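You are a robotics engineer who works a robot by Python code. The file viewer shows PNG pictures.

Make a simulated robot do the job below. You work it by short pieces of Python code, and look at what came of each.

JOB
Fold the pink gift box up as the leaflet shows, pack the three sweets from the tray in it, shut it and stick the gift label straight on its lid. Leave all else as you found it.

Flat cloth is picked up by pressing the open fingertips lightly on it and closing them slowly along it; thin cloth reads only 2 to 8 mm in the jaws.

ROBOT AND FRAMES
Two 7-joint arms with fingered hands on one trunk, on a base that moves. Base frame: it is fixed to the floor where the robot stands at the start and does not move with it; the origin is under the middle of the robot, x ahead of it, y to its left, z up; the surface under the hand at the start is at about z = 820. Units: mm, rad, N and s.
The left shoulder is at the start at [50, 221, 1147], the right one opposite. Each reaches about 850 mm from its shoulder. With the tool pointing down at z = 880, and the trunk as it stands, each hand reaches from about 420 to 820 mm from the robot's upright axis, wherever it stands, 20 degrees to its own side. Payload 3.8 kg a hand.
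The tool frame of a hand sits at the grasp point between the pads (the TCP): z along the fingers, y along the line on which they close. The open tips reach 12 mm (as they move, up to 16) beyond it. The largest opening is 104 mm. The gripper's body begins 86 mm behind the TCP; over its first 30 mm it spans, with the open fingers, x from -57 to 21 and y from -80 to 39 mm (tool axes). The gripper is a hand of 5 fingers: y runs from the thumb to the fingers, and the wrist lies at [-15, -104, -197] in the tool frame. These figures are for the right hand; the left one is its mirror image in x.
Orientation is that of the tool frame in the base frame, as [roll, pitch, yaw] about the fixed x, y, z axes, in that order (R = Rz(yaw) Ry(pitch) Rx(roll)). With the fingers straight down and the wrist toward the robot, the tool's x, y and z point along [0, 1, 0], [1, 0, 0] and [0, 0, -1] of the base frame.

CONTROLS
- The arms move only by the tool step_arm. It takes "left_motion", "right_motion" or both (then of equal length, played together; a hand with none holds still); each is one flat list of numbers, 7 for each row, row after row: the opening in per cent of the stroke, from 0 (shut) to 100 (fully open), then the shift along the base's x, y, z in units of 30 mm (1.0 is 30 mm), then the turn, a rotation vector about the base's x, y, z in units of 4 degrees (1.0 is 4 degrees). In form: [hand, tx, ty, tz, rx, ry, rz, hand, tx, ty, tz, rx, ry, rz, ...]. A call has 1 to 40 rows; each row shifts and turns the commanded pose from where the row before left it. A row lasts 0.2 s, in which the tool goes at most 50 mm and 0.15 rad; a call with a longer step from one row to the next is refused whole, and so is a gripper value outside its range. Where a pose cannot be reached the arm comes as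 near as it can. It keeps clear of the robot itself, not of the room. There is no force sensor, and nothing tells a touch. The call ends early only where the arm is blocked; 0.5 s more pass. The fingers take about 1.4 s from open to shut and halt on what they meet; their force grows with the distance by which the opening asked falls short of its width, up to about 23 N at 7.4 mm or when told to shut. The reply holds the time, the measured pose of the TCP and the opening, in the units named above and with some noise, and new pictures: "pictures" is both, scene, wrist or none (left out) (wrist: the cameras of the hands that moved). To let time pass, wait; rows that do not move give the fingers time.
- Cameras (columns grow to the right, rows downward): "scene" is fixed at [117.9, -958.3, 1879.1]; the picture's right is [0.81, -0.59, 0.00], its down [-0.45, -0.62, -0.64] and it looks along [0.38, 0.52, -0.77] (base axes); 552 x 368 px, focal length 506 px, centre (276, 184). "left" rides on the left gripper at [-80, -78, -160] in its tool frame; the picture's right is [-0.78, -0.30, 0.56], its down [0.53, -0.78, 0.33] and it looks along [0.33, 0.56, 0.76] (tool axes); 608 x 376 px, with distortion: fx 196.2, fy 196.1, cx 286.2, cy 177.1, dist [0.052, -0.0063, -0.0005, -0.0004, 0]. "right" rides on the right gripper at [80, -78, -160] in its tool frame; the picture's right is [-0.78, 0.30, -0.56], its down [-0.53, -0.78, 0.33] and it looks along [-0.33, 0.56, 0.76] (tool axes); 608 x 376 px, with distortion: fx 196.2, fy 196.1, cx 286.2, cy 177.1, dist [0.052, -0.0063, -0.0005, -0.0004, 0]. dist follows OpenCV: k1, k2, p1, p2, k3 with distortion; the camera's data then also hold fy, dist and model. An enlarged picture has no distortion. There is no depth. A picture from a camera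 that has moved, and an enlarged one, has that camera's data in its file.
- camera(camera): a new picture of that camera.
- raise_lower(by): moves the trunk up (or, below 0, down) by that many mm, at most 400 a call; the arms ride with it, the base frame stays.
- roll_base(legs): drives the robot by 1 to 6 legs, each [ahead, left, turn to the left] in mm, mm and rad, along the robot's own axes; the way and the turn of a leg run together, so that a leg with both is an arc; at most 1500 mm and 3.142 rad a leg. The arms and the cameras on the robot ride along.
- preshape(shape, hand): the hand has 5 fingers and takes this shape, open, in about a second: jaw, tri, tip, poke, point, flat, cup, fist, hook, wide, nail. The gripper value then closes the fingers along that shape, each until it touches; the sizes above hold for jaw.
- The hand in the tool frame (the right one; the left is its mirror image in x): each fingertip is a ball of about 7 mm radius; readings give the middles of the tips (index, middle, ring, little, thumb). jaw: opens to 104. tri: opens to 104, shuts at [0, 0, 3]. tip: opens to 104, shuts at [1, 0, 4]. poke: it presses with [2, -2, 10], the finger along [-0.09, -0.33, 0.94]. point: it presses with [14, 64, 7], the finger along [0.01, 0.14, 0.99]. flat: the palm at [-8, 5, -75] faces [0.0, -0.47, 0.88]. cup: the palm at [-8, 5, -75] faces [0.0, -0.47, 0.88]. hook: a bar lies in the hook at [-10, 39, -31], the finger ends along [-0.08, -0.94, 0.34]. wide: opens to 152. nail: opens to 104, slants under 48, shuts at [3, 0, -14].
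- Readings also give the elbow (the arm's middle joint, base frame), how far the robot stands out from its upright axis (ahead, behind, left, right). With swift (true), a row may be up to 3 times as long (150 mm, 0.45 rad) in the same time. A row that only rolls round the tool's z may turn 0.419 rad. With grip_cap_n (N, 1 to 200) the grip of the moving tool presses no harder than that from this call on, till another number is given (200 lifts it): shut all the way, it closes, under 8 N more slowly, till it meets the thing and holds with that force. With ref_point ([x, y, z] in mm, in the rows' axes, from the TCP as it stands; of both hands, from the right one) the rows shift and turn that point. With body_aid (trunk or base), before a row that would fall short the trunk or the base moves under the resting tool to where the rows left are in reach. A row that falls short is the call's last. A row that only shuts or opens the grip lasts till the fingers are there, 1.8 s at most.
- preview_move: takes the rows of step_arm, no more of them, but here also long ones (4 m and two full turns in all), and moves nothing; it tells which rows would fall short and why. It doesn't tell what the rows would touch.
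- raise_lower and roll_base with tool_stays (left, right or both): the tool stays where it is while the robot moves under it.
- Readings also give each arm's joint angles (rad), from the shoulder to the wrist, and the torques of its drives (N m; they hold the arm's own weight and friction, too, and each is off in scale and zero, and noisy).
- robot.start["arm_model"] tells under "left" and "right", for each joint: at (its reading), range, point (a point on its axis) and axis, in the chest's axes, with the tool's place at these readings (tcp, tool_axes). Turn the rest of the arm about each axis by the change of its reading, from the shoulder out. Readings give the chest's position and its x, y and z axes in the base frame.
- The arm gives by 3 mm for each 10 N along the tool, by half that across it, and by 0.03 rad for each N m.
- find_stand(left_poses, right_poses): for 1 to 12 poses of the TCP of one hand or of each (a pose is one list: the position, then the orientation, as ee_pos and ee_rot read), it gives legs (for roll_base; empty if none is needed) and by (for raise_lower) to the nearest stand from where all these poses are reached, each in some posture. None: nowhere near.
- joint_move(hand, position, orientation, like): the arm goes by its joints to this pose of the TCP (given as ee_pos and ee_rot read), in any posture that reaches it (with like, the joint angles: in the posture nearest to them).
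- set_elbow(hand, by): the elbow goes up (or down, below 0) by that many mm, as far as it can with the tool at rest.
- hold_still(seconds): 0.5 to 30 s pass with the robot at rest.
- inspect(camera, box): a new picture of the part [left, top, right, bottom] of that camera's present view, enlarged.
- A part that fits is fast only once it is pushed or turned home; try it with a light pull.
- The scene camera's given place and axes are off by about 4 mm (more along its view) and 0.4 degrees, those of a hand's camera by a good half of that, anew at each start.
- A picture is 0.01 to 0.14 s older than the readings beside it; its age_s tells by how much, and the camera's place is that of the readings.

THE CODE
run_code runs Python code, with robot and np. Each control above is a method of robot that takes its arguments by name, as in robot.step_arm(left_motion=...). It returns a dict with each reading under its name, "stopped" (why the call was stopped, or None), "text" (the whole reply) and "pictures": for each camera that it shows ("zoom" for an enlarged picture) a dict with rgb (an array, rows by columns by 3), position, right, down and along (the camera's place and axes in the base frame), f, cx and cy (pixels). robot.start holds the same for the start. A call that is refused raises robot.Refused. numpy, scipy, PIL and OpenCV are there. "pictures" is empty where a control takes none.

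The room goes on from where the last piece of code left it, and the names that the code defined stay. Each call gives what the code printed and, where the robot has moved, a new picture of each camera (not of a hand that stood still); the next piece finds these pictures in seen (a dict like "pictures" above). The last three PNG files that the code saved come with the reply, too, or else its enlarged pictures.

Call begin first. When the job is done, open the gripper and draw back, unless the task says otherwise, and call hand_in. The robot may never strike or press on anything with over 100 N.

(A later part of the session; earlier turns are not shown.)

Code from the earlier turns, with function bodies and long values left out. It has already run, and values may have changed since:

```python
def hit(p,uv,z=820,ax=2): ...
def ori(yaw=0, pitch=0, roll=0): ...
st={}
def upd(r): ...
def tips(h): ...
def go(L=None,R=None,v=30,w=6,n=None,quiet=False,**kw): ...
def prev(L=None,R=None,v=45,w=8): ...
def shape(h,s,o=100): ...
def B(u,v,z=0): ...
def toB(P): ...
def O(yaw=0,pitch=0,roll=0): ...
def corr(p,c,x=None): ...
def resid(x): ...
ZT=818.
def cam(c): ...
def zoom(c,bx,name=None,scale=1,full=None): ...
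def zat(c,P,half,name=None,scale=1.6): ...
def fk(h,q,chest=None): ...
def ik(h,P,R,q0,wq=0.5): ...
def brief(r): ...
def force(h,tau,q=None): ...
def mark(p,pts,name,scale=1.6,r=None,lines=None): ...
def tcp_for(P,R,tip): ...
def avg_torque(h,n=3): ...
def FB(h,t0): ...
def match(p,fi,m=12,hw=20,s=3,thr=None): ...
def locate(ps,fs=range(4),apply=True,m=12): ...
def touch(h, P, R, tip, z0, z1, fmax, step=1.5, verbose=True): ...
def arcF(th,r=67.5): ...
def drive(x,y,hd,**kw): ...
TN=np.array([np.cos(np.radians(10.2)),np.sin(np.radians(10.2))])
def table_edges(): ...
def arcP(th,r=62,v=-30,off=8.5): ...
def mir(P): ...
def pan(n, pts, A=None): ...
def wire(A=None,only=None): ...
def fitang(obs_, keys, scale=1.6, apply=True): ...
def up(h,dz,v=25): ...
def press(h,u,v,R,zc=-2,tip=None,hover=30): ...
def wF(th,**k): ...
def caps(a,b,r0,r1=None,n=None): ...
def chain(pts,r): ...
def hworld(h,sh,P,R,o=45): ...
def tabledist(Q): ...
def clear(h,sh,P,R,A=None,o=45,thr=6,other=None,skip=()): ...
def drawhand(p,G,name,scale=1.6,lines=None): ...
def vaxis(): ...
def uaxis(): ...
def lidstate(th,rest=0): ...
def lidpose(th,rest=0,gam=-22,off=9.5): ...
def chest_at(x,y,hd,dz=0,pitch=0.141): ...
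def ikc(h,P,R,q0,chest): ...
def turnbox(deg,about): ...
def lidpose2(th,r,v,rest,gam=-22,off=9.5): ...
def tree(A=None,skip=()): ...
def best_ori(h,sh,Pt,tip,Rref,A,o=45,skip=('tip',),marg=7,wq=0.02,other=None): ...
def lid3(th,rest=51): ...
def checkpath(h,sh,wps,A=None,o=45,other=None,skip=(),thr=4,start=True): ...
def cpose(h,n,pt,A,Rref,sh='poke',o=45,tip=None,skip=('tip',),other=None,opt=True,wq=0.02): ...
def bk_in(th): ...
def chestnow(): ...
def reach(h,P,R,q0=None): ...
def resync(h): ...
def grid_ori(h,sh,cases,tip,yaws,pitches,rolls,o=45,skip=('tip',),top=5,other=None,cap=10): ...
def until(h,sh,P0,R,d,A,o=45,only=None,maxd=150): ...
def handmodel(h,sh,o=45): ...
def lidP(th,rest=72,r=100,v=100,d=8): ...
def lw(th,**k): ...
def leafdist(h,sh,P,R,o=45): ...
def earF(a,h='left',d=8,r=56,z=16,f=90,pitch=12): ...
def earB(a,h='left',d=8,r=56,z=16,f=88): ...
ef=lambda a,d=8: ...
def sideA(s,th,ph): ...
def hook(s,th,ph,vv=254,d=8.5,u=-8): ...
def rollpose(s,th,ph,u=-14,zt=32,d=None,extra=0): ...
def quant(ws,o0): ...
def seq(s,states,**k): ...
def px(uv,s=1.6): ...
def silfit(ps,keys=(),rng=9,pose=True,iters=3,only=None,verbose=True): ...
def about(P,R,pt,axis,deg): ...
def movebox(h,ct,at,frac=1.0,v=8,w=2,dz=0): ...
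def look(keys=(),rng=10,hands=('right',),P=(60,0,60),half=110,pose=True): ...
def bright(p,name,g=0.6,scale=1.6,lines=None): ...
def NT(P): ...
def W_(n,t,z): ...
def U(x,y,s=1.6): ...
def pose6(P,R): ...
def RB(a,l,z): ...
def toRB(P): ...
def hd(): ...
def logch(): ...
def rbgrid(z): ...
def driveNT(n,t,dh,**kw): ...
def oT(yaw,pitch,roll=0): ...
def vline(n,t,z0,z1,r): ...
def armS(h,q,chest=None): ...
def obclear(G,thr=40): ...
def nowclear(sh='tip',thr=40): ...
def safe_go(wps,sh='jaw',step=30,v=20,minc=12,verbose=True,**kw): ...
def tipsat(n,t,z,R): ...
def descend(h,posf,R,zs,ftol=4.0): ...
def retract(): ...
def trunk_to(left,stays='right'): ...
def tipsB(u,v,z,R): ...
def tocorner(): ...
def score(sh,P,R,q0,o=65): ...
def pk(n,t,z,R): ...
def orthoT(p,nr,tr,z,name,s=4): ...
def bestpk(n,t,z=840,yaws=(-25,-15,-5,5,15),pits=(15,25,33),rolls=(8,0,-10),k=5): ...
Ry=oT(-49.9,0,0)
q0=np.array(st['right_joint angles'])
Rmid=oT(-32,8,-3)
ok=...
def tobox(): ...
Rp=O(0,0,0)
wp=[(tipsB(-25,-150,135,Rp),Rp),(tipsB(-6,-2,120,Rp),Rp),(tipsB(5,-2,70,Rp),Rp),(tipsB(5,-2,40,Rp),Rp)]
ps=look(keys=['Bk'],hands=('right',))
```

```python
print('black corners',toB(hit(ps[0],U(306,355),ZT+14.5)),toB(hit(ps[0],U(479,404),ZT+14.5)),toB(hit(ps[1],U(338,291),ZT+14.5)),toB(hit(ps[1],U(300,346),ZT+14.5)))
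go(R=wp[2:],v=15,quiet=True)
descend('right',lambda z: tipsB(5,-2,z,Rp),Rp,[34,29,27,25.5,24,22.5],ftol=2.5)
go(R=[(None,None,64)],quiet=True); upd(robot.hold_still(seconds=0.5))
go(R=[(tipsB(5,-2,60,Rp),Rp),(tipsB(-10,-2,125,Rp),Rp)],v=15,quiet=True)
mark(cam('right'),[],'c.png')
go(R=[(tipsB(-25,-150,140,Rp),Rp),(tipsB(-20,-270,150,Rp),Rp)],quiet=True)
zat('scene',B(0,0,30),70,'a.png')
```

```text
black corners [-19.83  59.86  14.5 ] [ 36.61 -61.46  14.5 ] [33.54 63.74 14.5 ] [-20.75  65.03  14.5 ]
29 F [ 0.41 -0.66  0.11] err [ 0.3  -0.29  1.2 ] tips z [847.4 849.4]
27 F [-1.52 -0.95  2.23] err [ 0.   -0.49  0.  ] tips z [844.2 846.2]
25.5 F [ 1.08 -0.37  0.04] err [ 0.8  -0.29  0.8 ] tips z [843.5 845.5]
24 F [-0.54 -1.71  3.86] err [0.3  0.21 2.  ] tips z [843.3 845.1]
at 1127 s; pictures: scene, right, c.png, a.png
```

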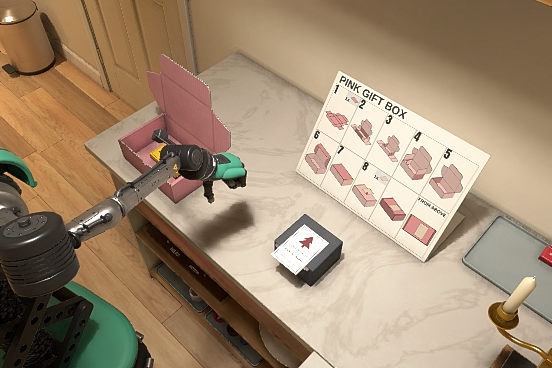

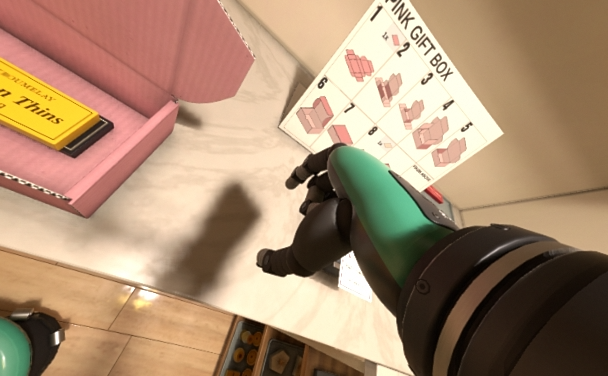

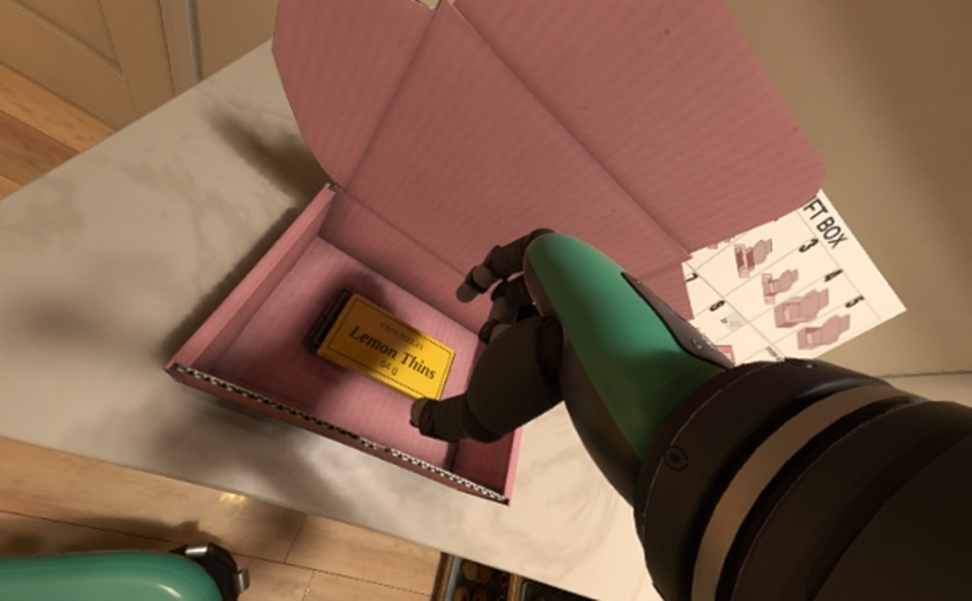

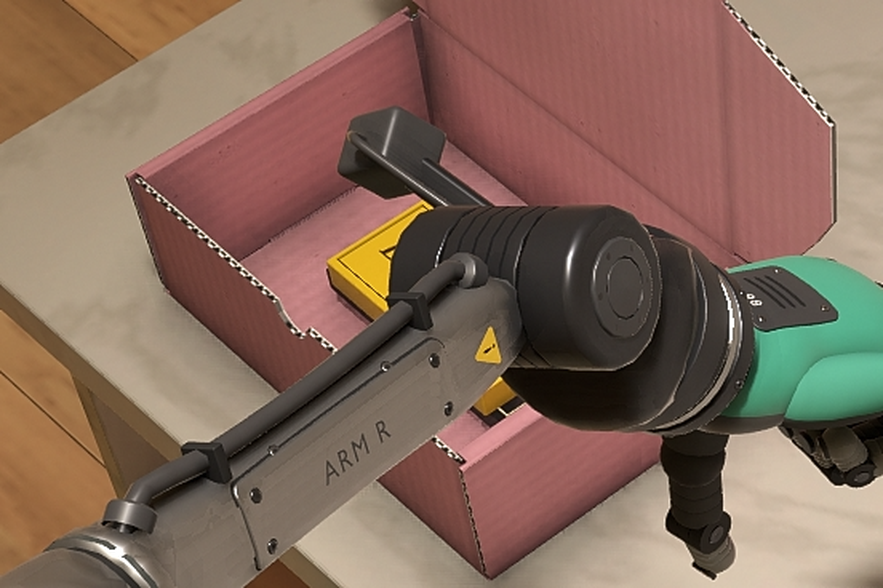

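```python
shape('right','poke',45)
go(R=[(W_(438,-367,968),oT(-8,12,-10))],quiet=True)
driveNT(-100,-405,12); driveNT(44,-418,12)
trunk_to(-32)
safe_go([(W_(690,-875,940),oT(-10,22,-8))],sh='poke')
r=upd(robot.set_elbow(hand='right',by=max(5,1110-st['right_elbow'][2]))); print(NT(st['right_elbow']),st['right_joint angles'])
q0=np.array(st['right_joint angles'])
for p in [(904,-1050),(865,-1035),(825,-1020)]:
    for yaw,pit,roll in [(-25,33,0),(-35,33,0),(-30,33,-10),(-20,33,-15),(-35,25,-8)]:
        R=oT(yaw,pit,roll); P=pk(*p,838,R); s_,c,q=score('poke',P,R,q0)
        G=hworld('right','poke',P,R); wl=min((927-v[:,:2]@TN[:2]-v[:,3]).min() for v in G.values())
        print(p,(yaw,pit,roll),s_,'q4',q[3].round(2),'wall',round(wl),'thumb z',round((G['thumb'][:,2]-G['thumb'][:,3]).min()))
```

```text
['clock: 1137.9', 'trunk travel left (down, up): [-225.0, 231.0]', 'robot x, y, heading: [-22.6, -406.6, 0.383]', 'chest position: [-16.8, -403.0, 1152.4]']
at [ -94. -396.] 11.7 stopped None
['clock: 1140.3', 'trunk travel left (down, up): [-225.0, 231.0]', 'robot x, y, heading: [116.4, -405.3, 0.386]', 'chest position: [125.5, -401.5, 1152.4]']
at [  42. -419.] 11.9 stopped None
trunk None [-32.0, 424.0] elbow [ 117. -824. 1084.]
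[ 689. -876.  938.] elbow [ 198. -871. 1039.] chest z 931.4 q4 1.862 {}
[ 198. -825. 1113.] [0.913, 2.412, -0.557, 1.862, 1.749, -0.469, 0.482]
(904, -1050) (-25, 33, 0) -99 q4 0.2 wall 9 thumb z 847
(904, -1050) (-35, 33, 0) -99 q4 0.42 wall 9 thumb z 847
(904, -1050) (-30, 33, -10) -99 q4 0.4 wall 5 thumb z 845
(904, -1050) (-20, 33, -15) -99 q4 0.29 wall 5 thumb z 844
(904, -1050) (-35, 25, -8) -99 q4 0.19 wall 0 thumb z 851
(865, -1035) (-25, 33, 0) 18 q4 0.9 wall 48 thumb z 847
(865, -1035) (-35, 33, 0) 37 q4 0.96 wall 48 thumb z 847
(865, -1035) (-30, 33, -10) 39 q4 0.95 wall 44 thumb z 845
(865, -1035) (-20, 33, -15) 29 q4 0.92 wall 44 thumb z 844
(865, -1035) (-35, 25, -8) 57 q4 0.76 wall 39 thumb z 851
(825, -1020) (-25, 33, 0) 3 q4 1.21 wall 88 thumb z 847
(825, -1020) (-35, 33, 0) 23 q4 1.26 wall 88 thumb z 847
(825, -1020) (-30, 33, -10) 23 q4 1.25 wall 84 thumb z 845
(825, -1020) (-20, 33, -15) 11 q4 1.23 wall 84 thumb z 844
(825, -1020) (-35, 25, -8) 52 q4 1.12 wall 79 thumb z 851
at 1150 s; pictures: scene, right, left
```

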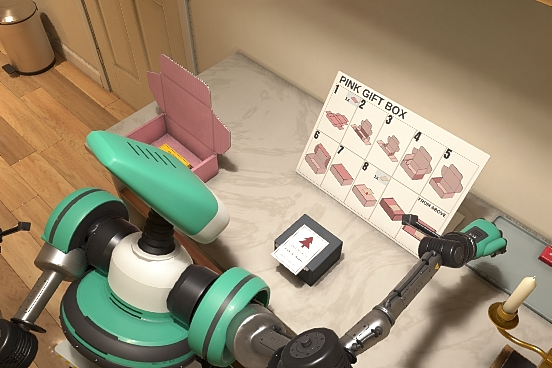

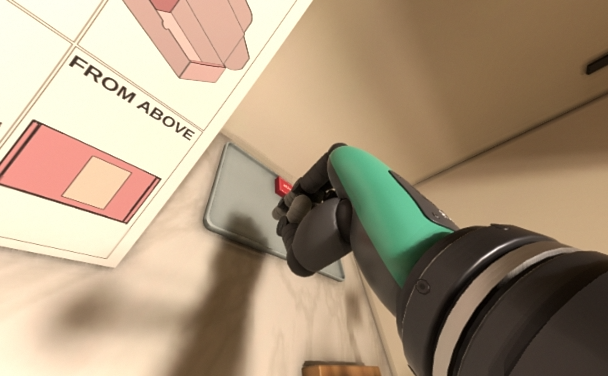

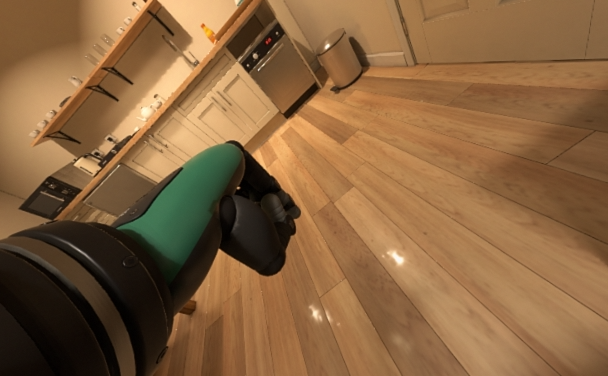

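```python
R1=oT(-35,35,0); Ra=oT(-24,24,-4); Rb_=oT(-34,30,0)
ok=safe_go([(pk(780,-955,895,Ra),Ra),(pk(850,-1015,868,Rb_),Rb_),(pk(903,-1046,856,R1),R1)],sh='poke',v=15)
print(NT(tips('right')[0]))
zy=zat('right',W_(890,-1040,835),70,'a.png')
orthoT(zy,(820,940),(-1120,-940),836,'b.png',4)
```

```text
[ 779. -955.  897.] elbow [ 289. -848. 1064.] chest z 929.7 q4 1.461 {'fore:candles': 29}
[  849. -1014.   872.] elbow [ 369. -826. 1035.] chest z 930.0 q4 1.061 {'fore:candles': 28}
[  900. -1047.   859.] elbow [ 439. -795.  974.] chest z 930.0 q4 0.536 {'palm:wall': 32, 'index:wall': 11, 'tip:wall': 16, 'thumb:wall': 29, 'curl:wall': 16}
[  904. -1047.   858.]
at 1160 s; pictures: scene, right, a.png, b.png
```

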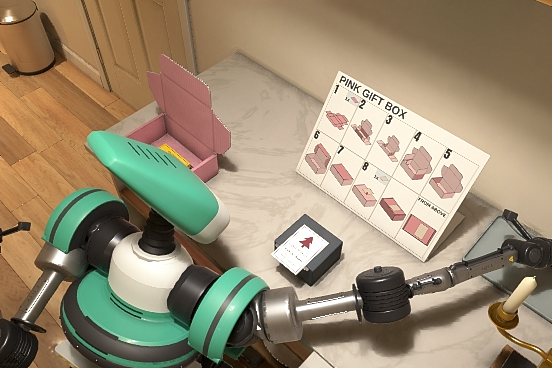

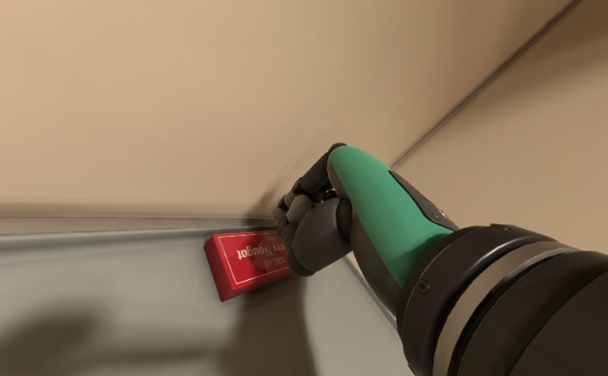

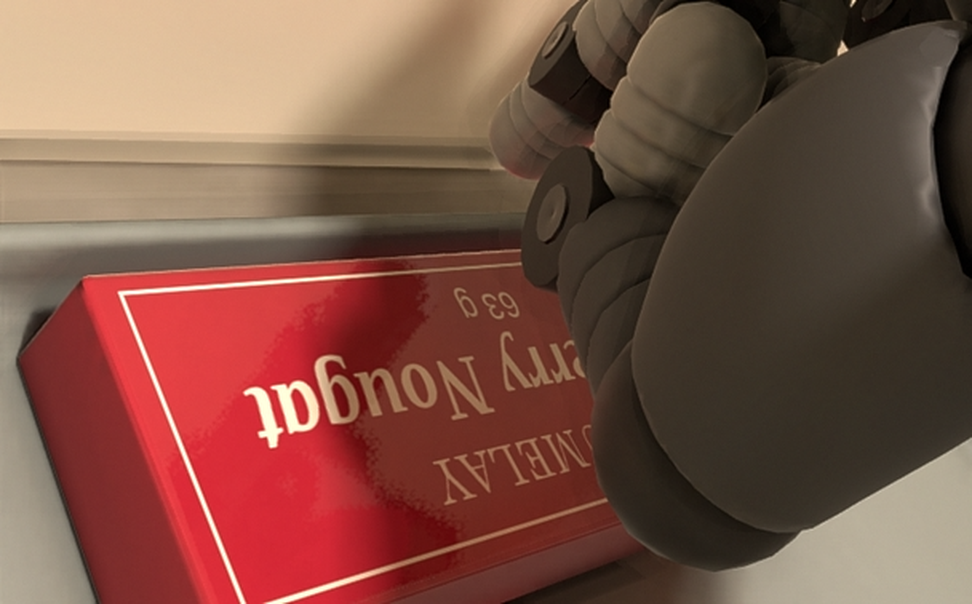

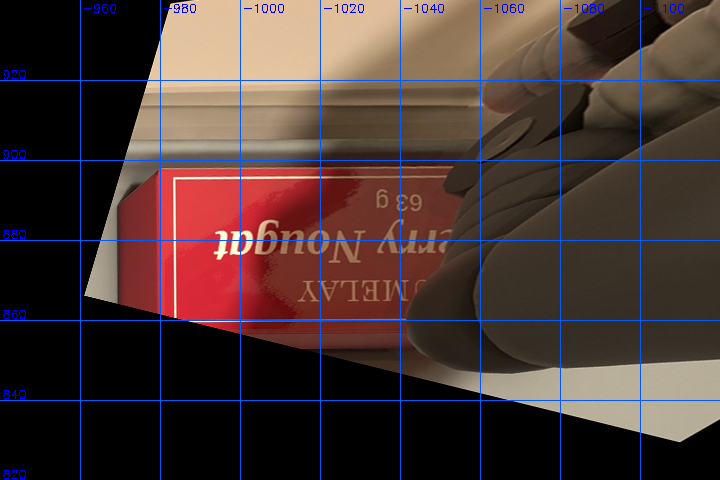

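```python
zc=descend('right',lambda z: pk(906,-1046,z,R1),R1,[848,844,841.5,840,838.5],ftol=1.8)
print(NT(tips('right')[0]),nowclear('poke',20))
go(R=[(pk(901,-1046,838,R1),R1),(pk(896,-1046,836,R1),R1)],v=3,quiet=True)
R2=oT(-35,30,-2)
safe_go([(pk(870,-1043,834.5,R2),R2)],sh='poke',v=6,step=15)
zy=zat('right',W_(850,-1030,835),120,'a.png')
orthoT(zy,(760,930),(-1120,-940),836,'b.png',4)
t1=zoom('scene',[432,200,552,280],'c.png',1.6)
```

```text
844 F [-2.44  1.7   0.84] err [ 1.99  0.12 -0.97] tips z [843.8 877.3]
841.5 F [-5.44  3.38  0.92] err [0.79 1.12 0.53] tips z [842.8 876.3]
840 F [ 2.59 -1.49 -0.49] err [1.29 0.22 0.73] tips z [841.5 875. ]
838.5 F [-1.79  0.78  2.47] err [1.39 0.92 0.93] tips z [840.2 873.7]
[  908. -1046.   840.] {'index:wall': 7, 'tip:wall': 12, 'curl:wall': 12}
[  868. -1043.   839.] elbow [ 408. -816. 1002.] chest z 930.0 q4 0.803 {'index:wall': 39}
at 1169 s; pictures: scene, right, a.png, b.png, c.png
```

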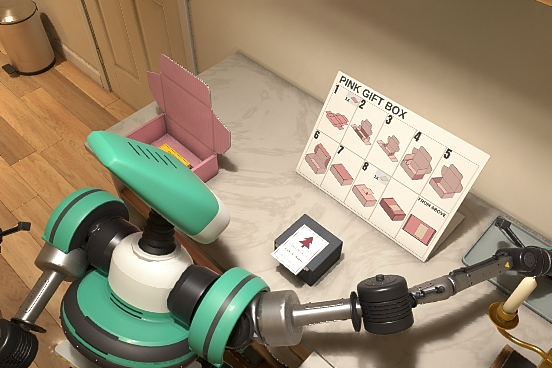

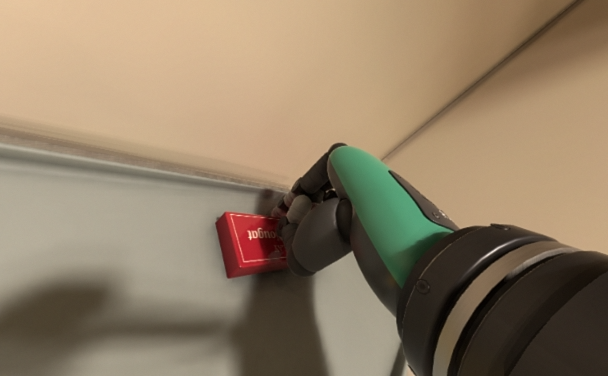

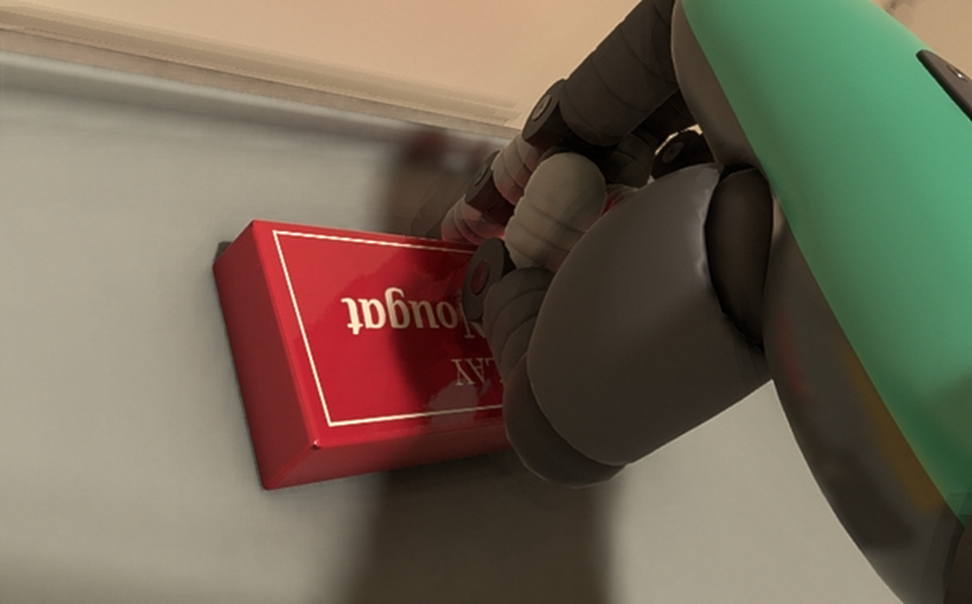

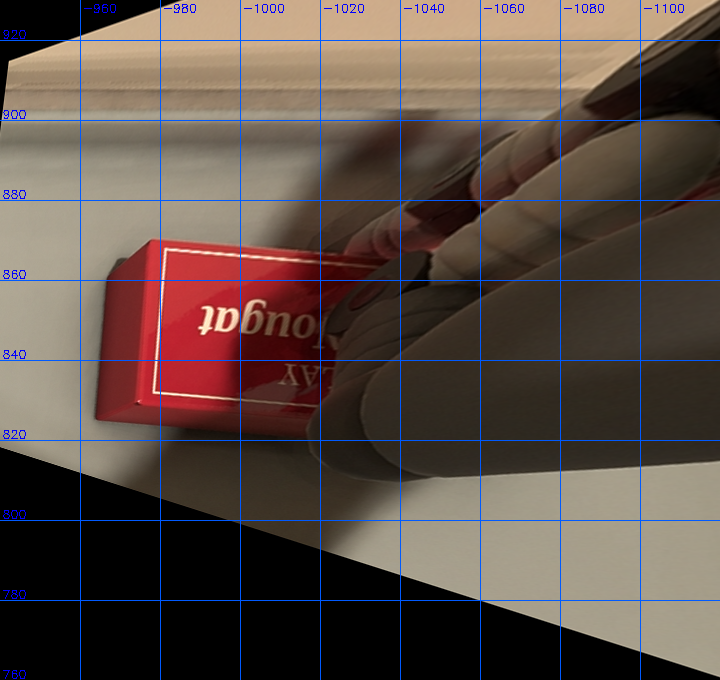

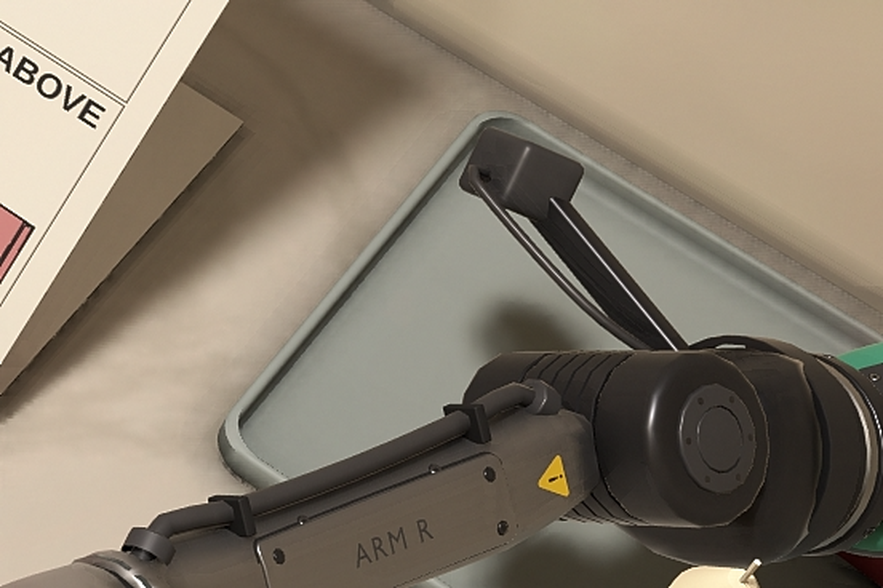

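```python
R3=oT(-35,25,-8)
safe_go([(pk(845,-1040,834.5,oT(-35,27,-5)),oT(-35,27,-5)),(pk(814,-1031,834.5,R3),R3)],sh='poke',v=6,step=15)
Rv=oT(-24,14,-10)
ok=safe_go([(pk(819,-1032,842,R3),R3),(pk(812,-1025,872,R3),R3),(pk(750,-965,915,Rv),Rv)],sh='poke',v=12)
shape('right','tip',56)
zy=zat('right',W_(795,-1020,835),100,'a.png')
orthoT(zy,(720,890),(-1120,-920),836,'b.png',4)
```

```text
[  845. -1040.   837.] elbow [ 386. -823. 1019.] chest z 930.0 q4 0.941 {'fore:candles': 27}
[  812. -1030.   837.] elbow [ 358. -828. 1042.] chest z 927.6 q4 1.148 {'fore:candles': 23}
[  818. -1031.   846.] elbow [ 365. -832. 1039.] chest z 927.6 q4 1.107 {'fore:candles': 24}
[  811. -1024.   875.] elbow [ 351. -833. 1051.] chest z 927.7 q4 1.147 {'fore:candles': 23}
[ 750. -965.  917.] elbow [ 291. -845. 1072.] chest z 930.1 q4 1.361 {'fore:candles': 30}
at 1181 s; pictures: scene, right, a.png, b.png
```

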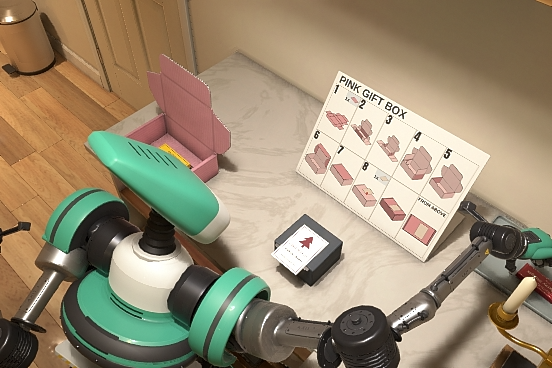

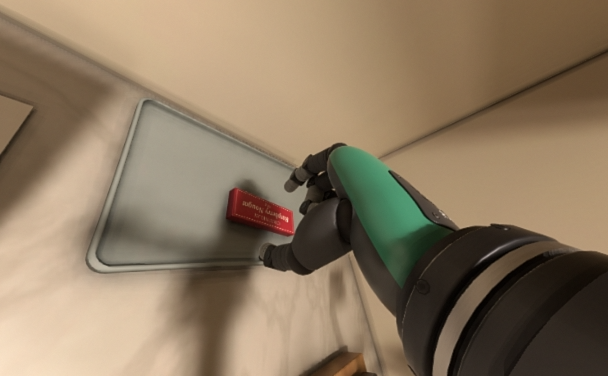

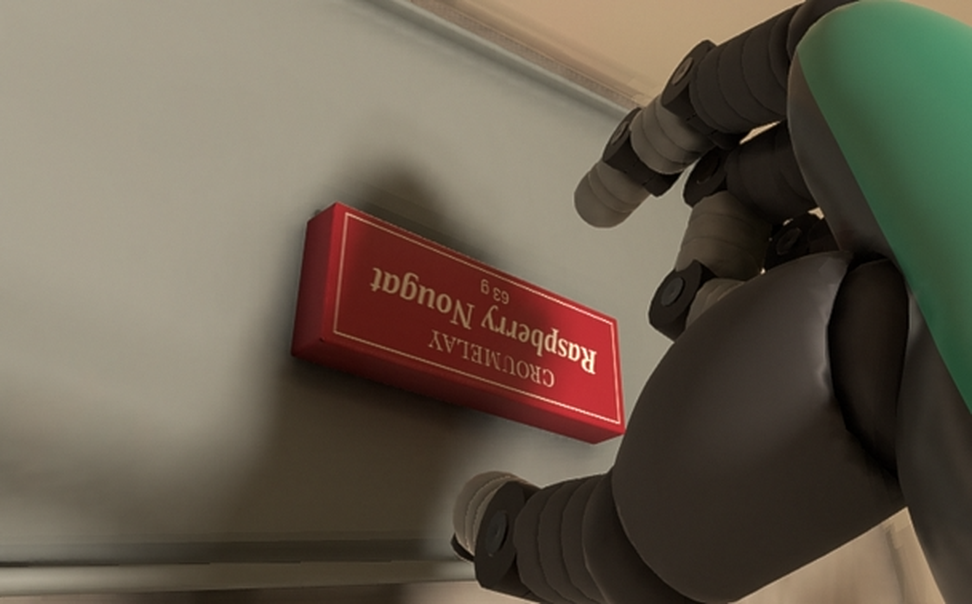

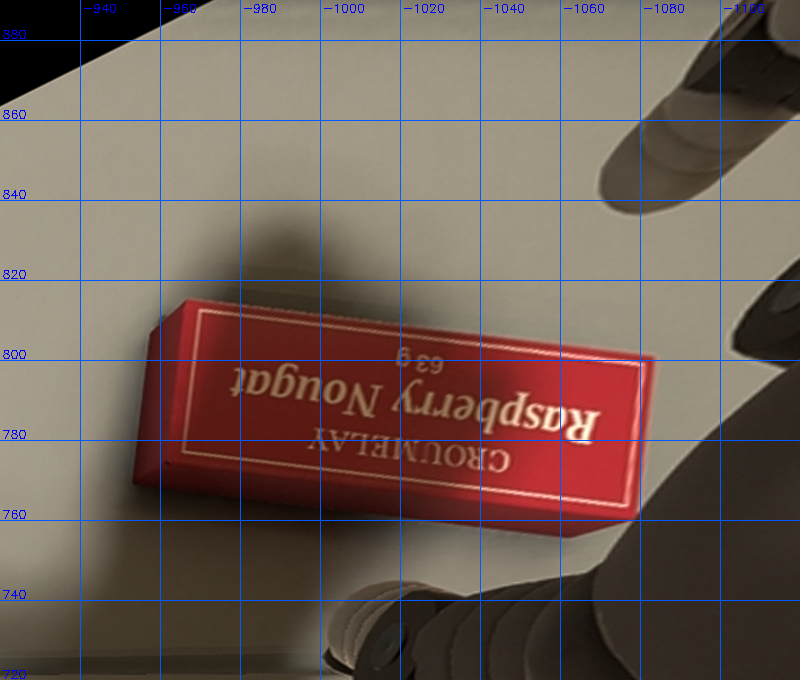

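```python
r=upd(robot.set_elbow(hand='right',by=35)); q0=np.array(st['right_joint angles']); print(NT(st['right_elbow']))
for roll in (-15,-20,-26): 
    R=oT(-6.8,0,roll); print(roll,score('jaw',tipsat(788.2,-1017,833,R),R,q0)[:2])
Rr_=oT(-6.8,0,-24)
ok=safe_go([(tipsat(775,-995,885,oT(-12,4,-22)),oT(-12,4,-22)),(tipsat(788.2,-1017,865,Rr_),Rr_),(tipsat(788.2,-1017,850,Rr_),Rr_)],v=15)
if ok:
    print(NT(tips('right')[[0,4]]),st['right_gripper_width'])
    descend('right',lambda z: tipsat(788.2,-1017,z,Rr_),Rr_,[844,838,835,833,831.5],ftol=2.5)
zy=zat('right',W_(788,-1017,835),120,'a.png')
```

```text
[ 301. -817. 1105.]
-15 (14, {'fore:candles': 14})
-20 (22, {'fore:candles': 22})
-26 (35, {'cam:leaflet': 48, 'fore:candles': 35})
[ 777. -993.  889.] elbow [ 358. -817. 1067.] chest z 931.2 q4 1.035 {'cam:leaflet': 40, 'fore:candles': 36}
[  788. -1014.   870.] elbow [ 388. -811. 1042.] chest z 931.2 q4 0.806 {'fore:candles': 30}
[  790. -1014.   853.] elbow [ 385. -813. 1037.] chest z 931.2 q4 0.841 {'fore:candles': 29}
[[  826. -1020.   850.]
 [  753. -1011.   850.]] 60.4
838 F [-1.46 -0.6  -0.23] err [ 1.38  1.05 -0.17] tips z [837.8 838. ]
835 F [ 0.86 -0.17 -0.67] err [0.98 0.65 0.13] tips z [835.1 835.3]
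833 F [-2.64  1.04  1.43] err [0.18 0.55 0.33] tips z [833.3 833.5]
831.5 F [-1.86 -0.45  2.51] err [0.48 0.75 1.33] tips z [832.8 833. ]
at 1191 s; pictures: scene, right, a.png
```

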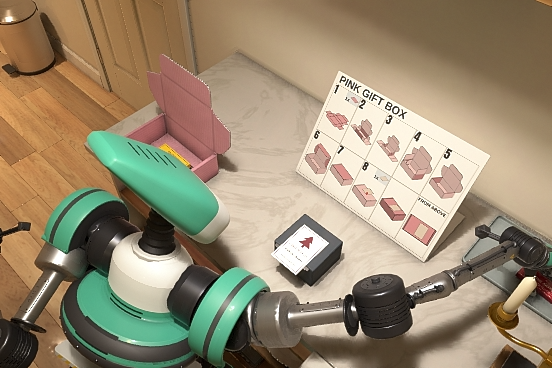

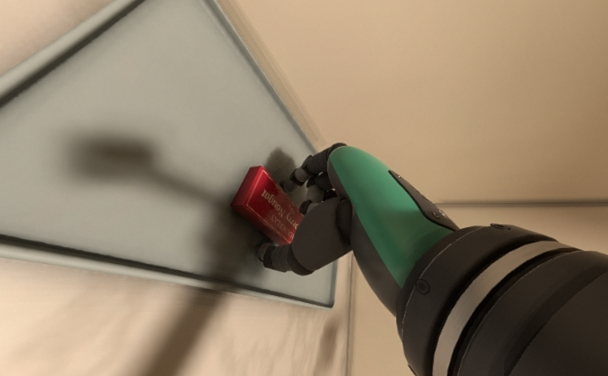

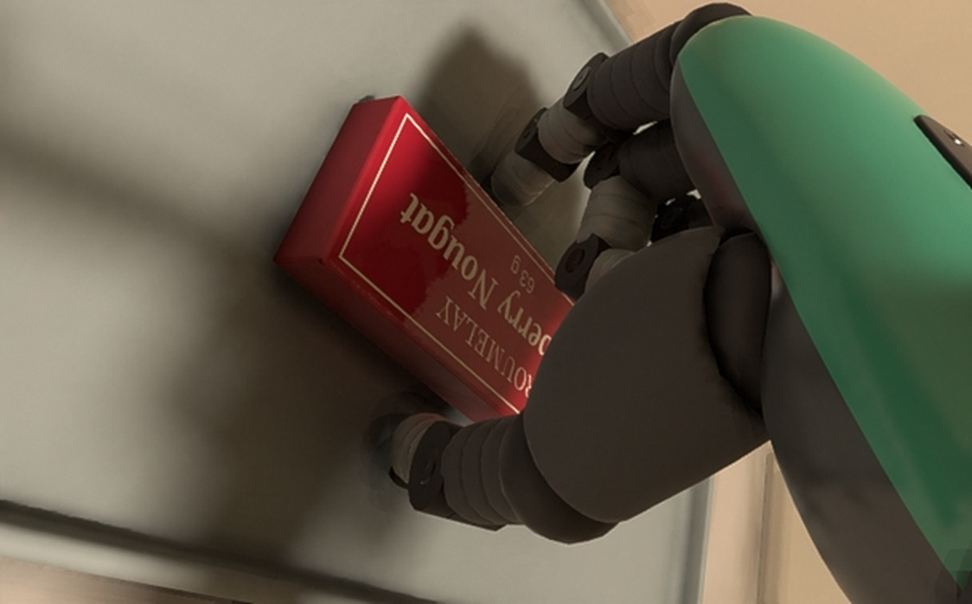

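```python
go(R=[(tipsat(788.2,-1017,832.8,Rr_),Rr_)],quiet=True)
go(R=[(None,None,0)],quiet=True,grip_cap_n=12); upd(robot.hold_still(seconds=0.5))
print(st['right_gripper_width'],st['right_fingertips'][0],st['right_fingertips'][4])
up('right',12,v=5); up('right',25,v=8); print(st['right_gripper_width'])
zy=zat('right',W_(788,-1017,870),130,'a.png')
if st['right_gripper_width']>32:
    ok=safe_go([(W_(745,-965,888),oT(-2,0,-24)),(W_(660,-885,915),oT(4,0,-24)),(W_(580,-800,950),oT(6,0,-24))],v=15)
    print(ok,st['right_gripper_width'],st['right_joint angles'])
```

```text
37.8 [-0.5, 26.6, 3.6] [0.0, -26.1, 2.3]
37.5
[ 745. -964.  888.] elbow [ 320. -830. 1077.] chest z 930.7 q4 1.264 {'fore:candles': 35}
[ 659. -882.  915.] elbow [ 225. -833. 1102.] chest z 930.7 q4 1.773 {}
[ 581. -799.  951.] elbow [ 164. -852. 1072.] chest z 930.0 q4 2.094 {}
True 37.5 [1.183, 2.306, -0.321, 2.094, 1.747, -1.178, 0.227]
at 1206 s; pictures: scene, right, a.png
```

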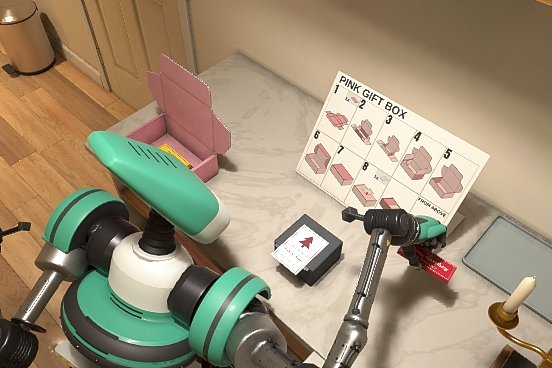

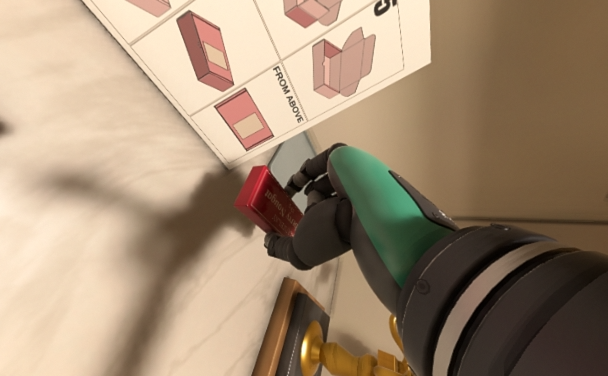

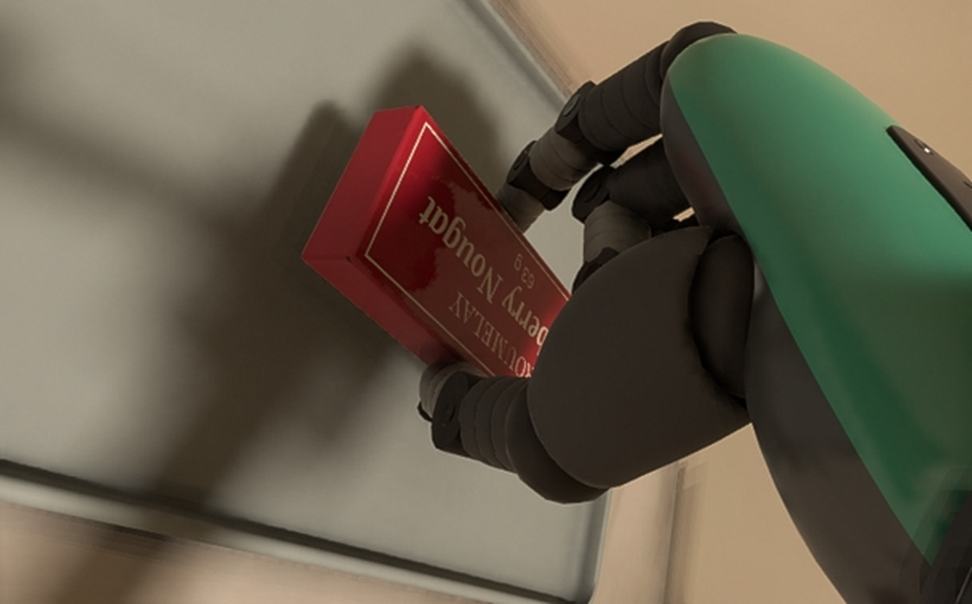

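```python
tobox()
Rp=O(0,0,-24)
wp=[(tipsB(-25,-150,140,Rp),Rp),(tipsB(-6,4,125,Rp),Rp),(tipsB(5,4,80,Rp),Rp),(tipsB(5,4,55,Rp),Rp)]
checkpath('right','jaw',wp,o=56,thr=8); prev(R=wp)
go(R=wp[:2],v=18,quiet=True)
ps=look(keys=['Bk'],hands=('right',)); print(st['right_gripper_width'])
if st['right_gripper_width']>32:
    go(R=[(tipsB(5,4,80,Rp),Rp),(tipsB(5,4,55,Rp),Rp)],v=15,quiet=True)
    descend('right',lambda z: tipsB(5,4,z,Rp),Rp,[50,45,42.5,41,39.5,38],ftol=2.5)
    mark(cam('right'),[],'c.png')
```

```text
trunk None [-225.0, 231.0] elbow [ 195. -906. 1215.]
['clock: 1212.5', 'trunk travel left (down, up): [-225.0, 231.0]', 'robot x, y, heading: [-32.8, -394.7, 0.386]', 'chest position: [-21.7, -392.8, 1152.1]']
at [-102. -383.] 11.9 stopped None
['clock: 1216.0', 'trunk travel left (down, up): [-225.0, 231.0]', 'robot x, y, heading: [-102.7, 9.5, 0.385]', 'chest position: [-92.7, 12.7, 1152.4]']
at [-99.  27.] 11.9 stopped None
w 37.5 [ 439. -353.  966.]
path right clear
every row is in reach
right fingertips at the last pose, as now bent (base frame): [[470.0, -13.0, 872.0], [439.0, -1.0, 934.0], [439.0, -13.0, 946.0], [439.0, -22.0, 956.0], [419.0, -21.0, 874.0]]
fit n 285 med 0.7 shift [ 0.1 -0. ] turn -0.14 {'Bk': 82.5} [440.67 -24.6 ] 9.26
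cN 118.4 cT 250.7
37.5
45 F [ 0.37 -0.5  -0.18] err [ 2.76 -0.03  0.63] tips z [862.4 864. ]
42.5 F [-0.48 -0.75  3.61] err [0.76 0.47 0.23] tips z [860.9 860.7]
at 1225 s; pictures: scene, right, left, a.png, b.png, c.png
```

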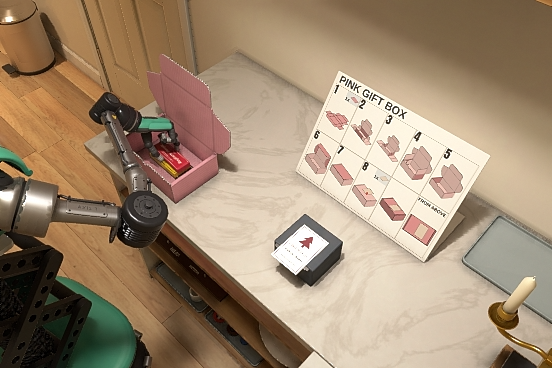

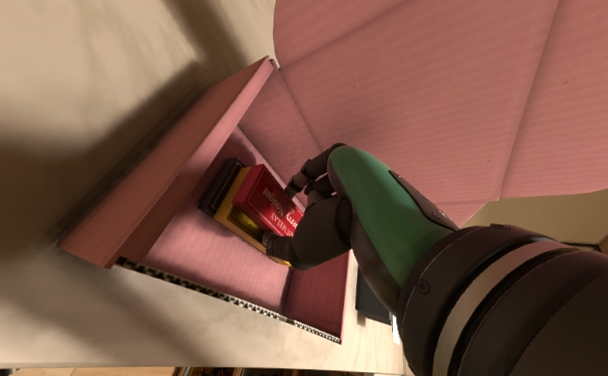

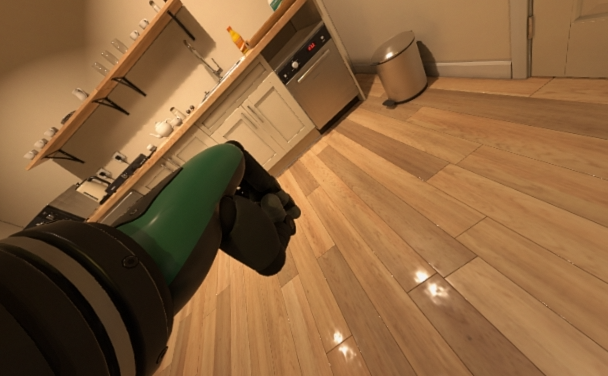

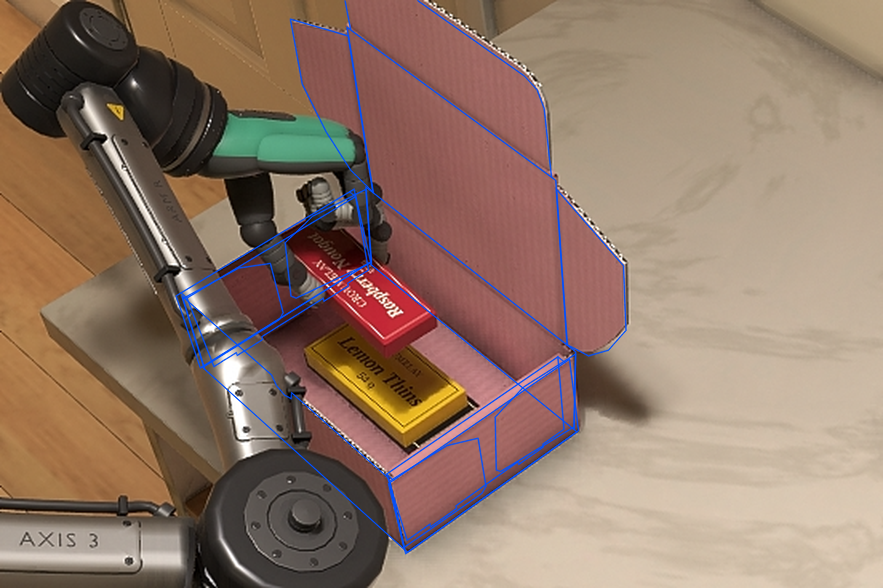

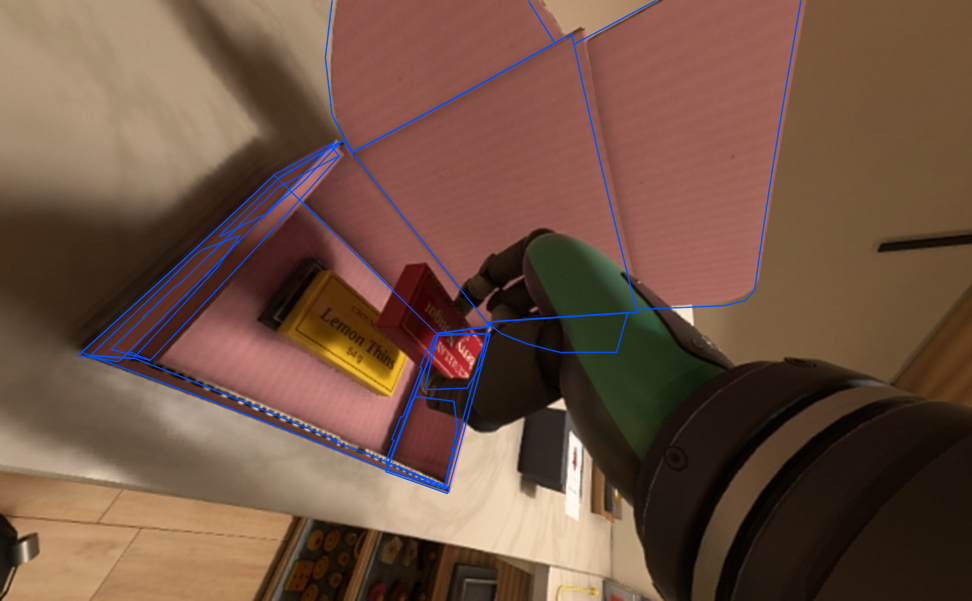

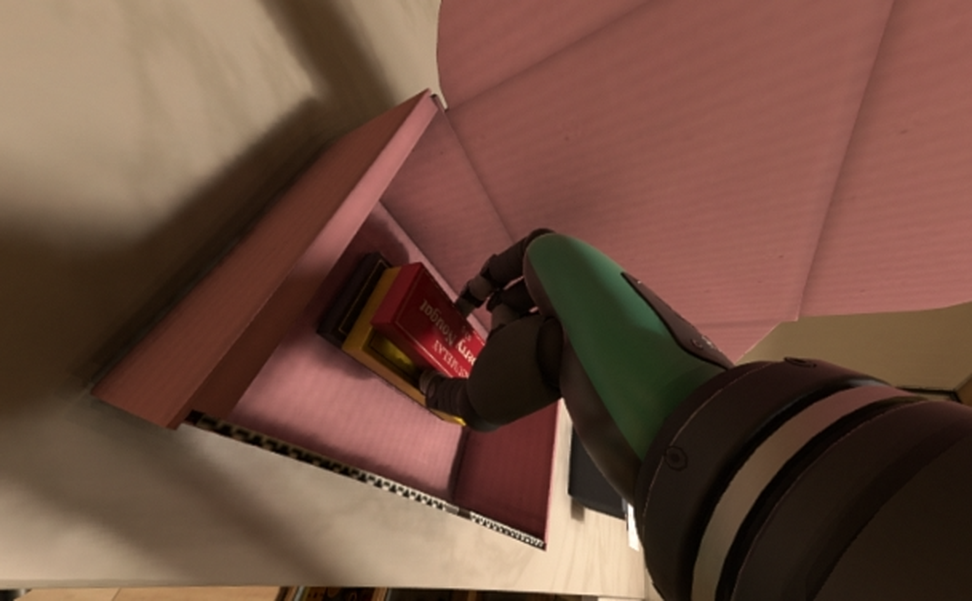

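```python
go(R=[(tipsB(5,4,41.5,Rp),Rp)],v=4,quiet=True)
go(R=[(None,None,54)],quiet=True); upd(robot.hold_still(seconds=0.5))
go(R=[(tipsB(5,4,75,Rp),Rp),(tipsB(-10,4,130,Rp),Rp)],v=15,quiet=True)
mark(cam('right'),[],'c.png')
go(R=[(tipsB(-25,-150,150,Rp),Rp),(tipsB(-40,-330,170,O(20,10,0)),O(20,10,0))],quiet=True)
zat('scene',B(0,0,30),70,'a.png')
zoom('scene',[298,135,368,197],'b.png',1.8)
```

```text
at 1232 s; pictures: scene, right, c.png, a.png, b.png
```

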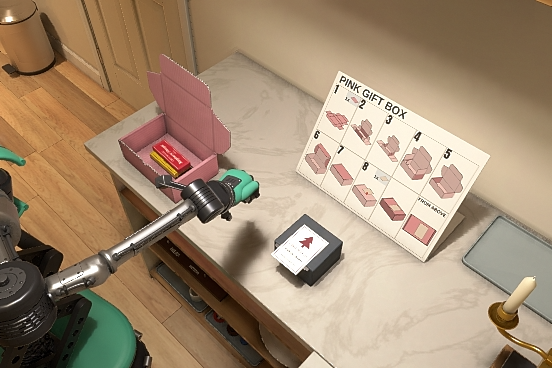

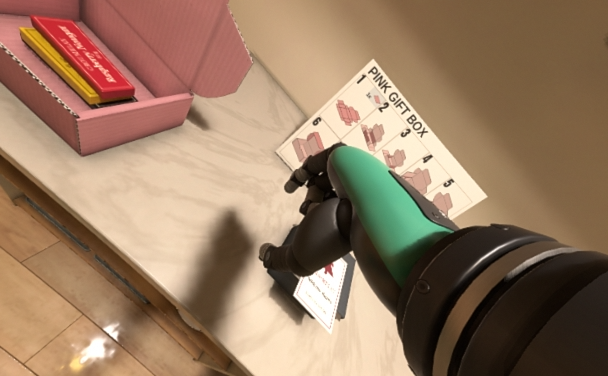

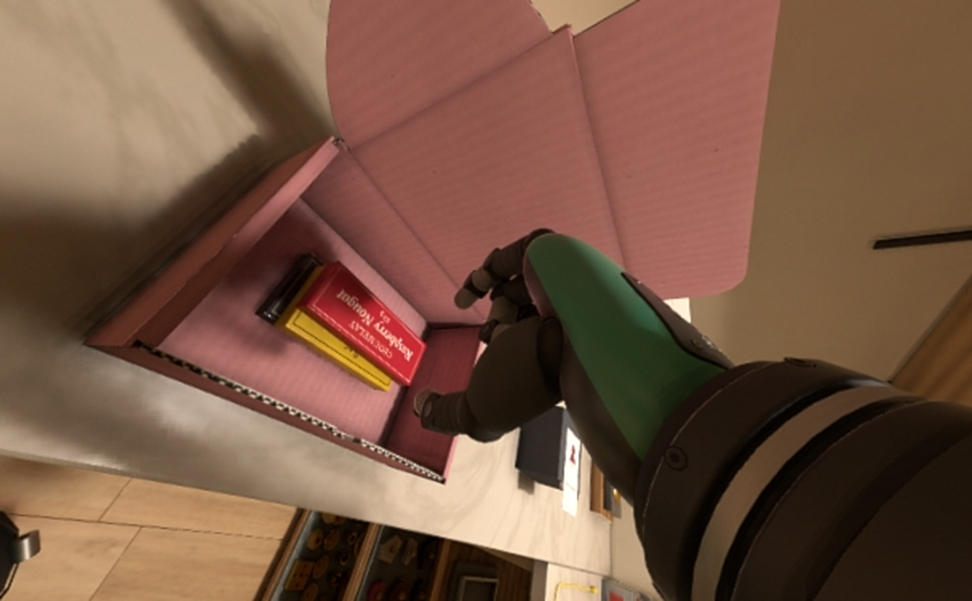

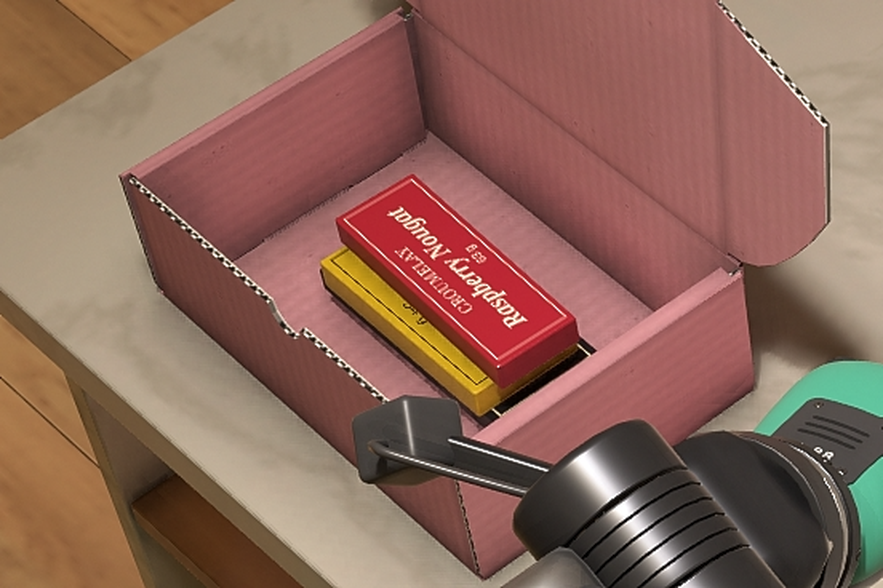

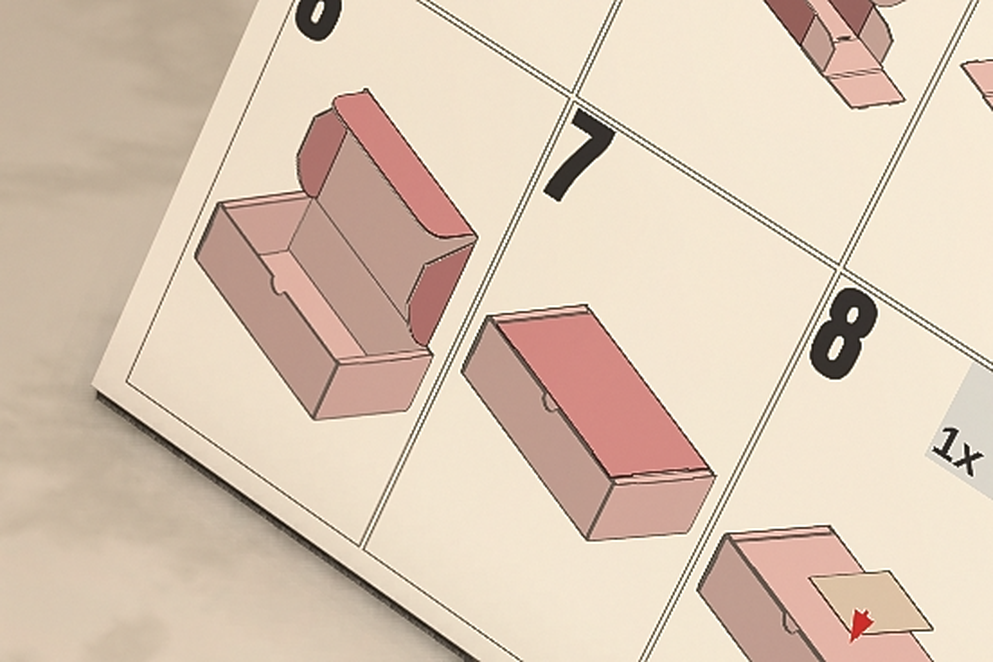

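```python
driveNT(-100,-20,0,tool_stays='right')
print(toRB(st['left_ee_pos']),st['left_joint angles'])
wl=[(RB(270,570,900),ori(hd()+20,15)),(RB(420,420,970),ori(hd()-30,10)),(RB(470,250,990),ori(hd()-70,5))]
print([NT(w[0]) for w in wl]); prev(L=wl)
go(L=wl,quiet=True)
driveNT(-80,-100,0,tool_stays='both')
shape('left','tip',100); shape('right','poke',45)
print(st['left_fingertips'],st['left_joint angles'],st['right_joint angles'])
ps=look(keys=['Bk','Lid','T'],hands=('right','left'))
```

```text
['clock: 1235.9', 'trunk travel left (down, up): [-226.0, 231.0]', 'robot x, y, heading: [-100.0, -37.5, 0.172]', 'chest position: [-84.7, -37.1, 1153.5]']
at [-105.  -19.] -0.3 stopped None
[ 81. 598. 856.] [-0.845, -0.229, 1.243, 2.407, 0.581, -0.749, 0.323]
[array([168., 549., 900.]), array([317., 398., 970.]), array([366., 228., 990.])]
every row is in reach
left fingertips at the last pose, as now bent (base frame): [[319.0, 287.0, 986.0], [323.0, 301.0, 1035.0], [335.0, 312.0, 1043.0], [346.0, 319.0, 1049.0], [311.0, 292.0, 1029.0]]
['clock: 1244.4', 'trunk travel left (down, up): [-223.0, 233.0]', 'robot x, y, heading: [-57.9, -113.7, 0.177]', 'chest position: [-45.8, -109.9, 1151.0]']
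at [ -77. -102.] -0.1 stopped None
[[0.1, 53.5, 4.3], [8.9, -3.8, -47.2], [25.6, -6.6, -55.4], [37.7, -9.0, -60.5], [0.3, -58.8, 2.1]] [-0.552, 1.623, 0.754, 1.81, 2.246, -1.206, -1.047] [1.122, 1.773, -0.956, 2.217, 1.525, -0.721, 0.213]
fit n 559 med 0.7 shift [ 0.2 -0. ] turn 0.06 {'Bk': 82.7, 'Lid': 4.8, 'T': 0.2} [441.29 -23.7 ] 9.59
cN 119.1 cT 249.9
at 1254 s; pictures: scene, right, left, a.png, b.png, c.png
```

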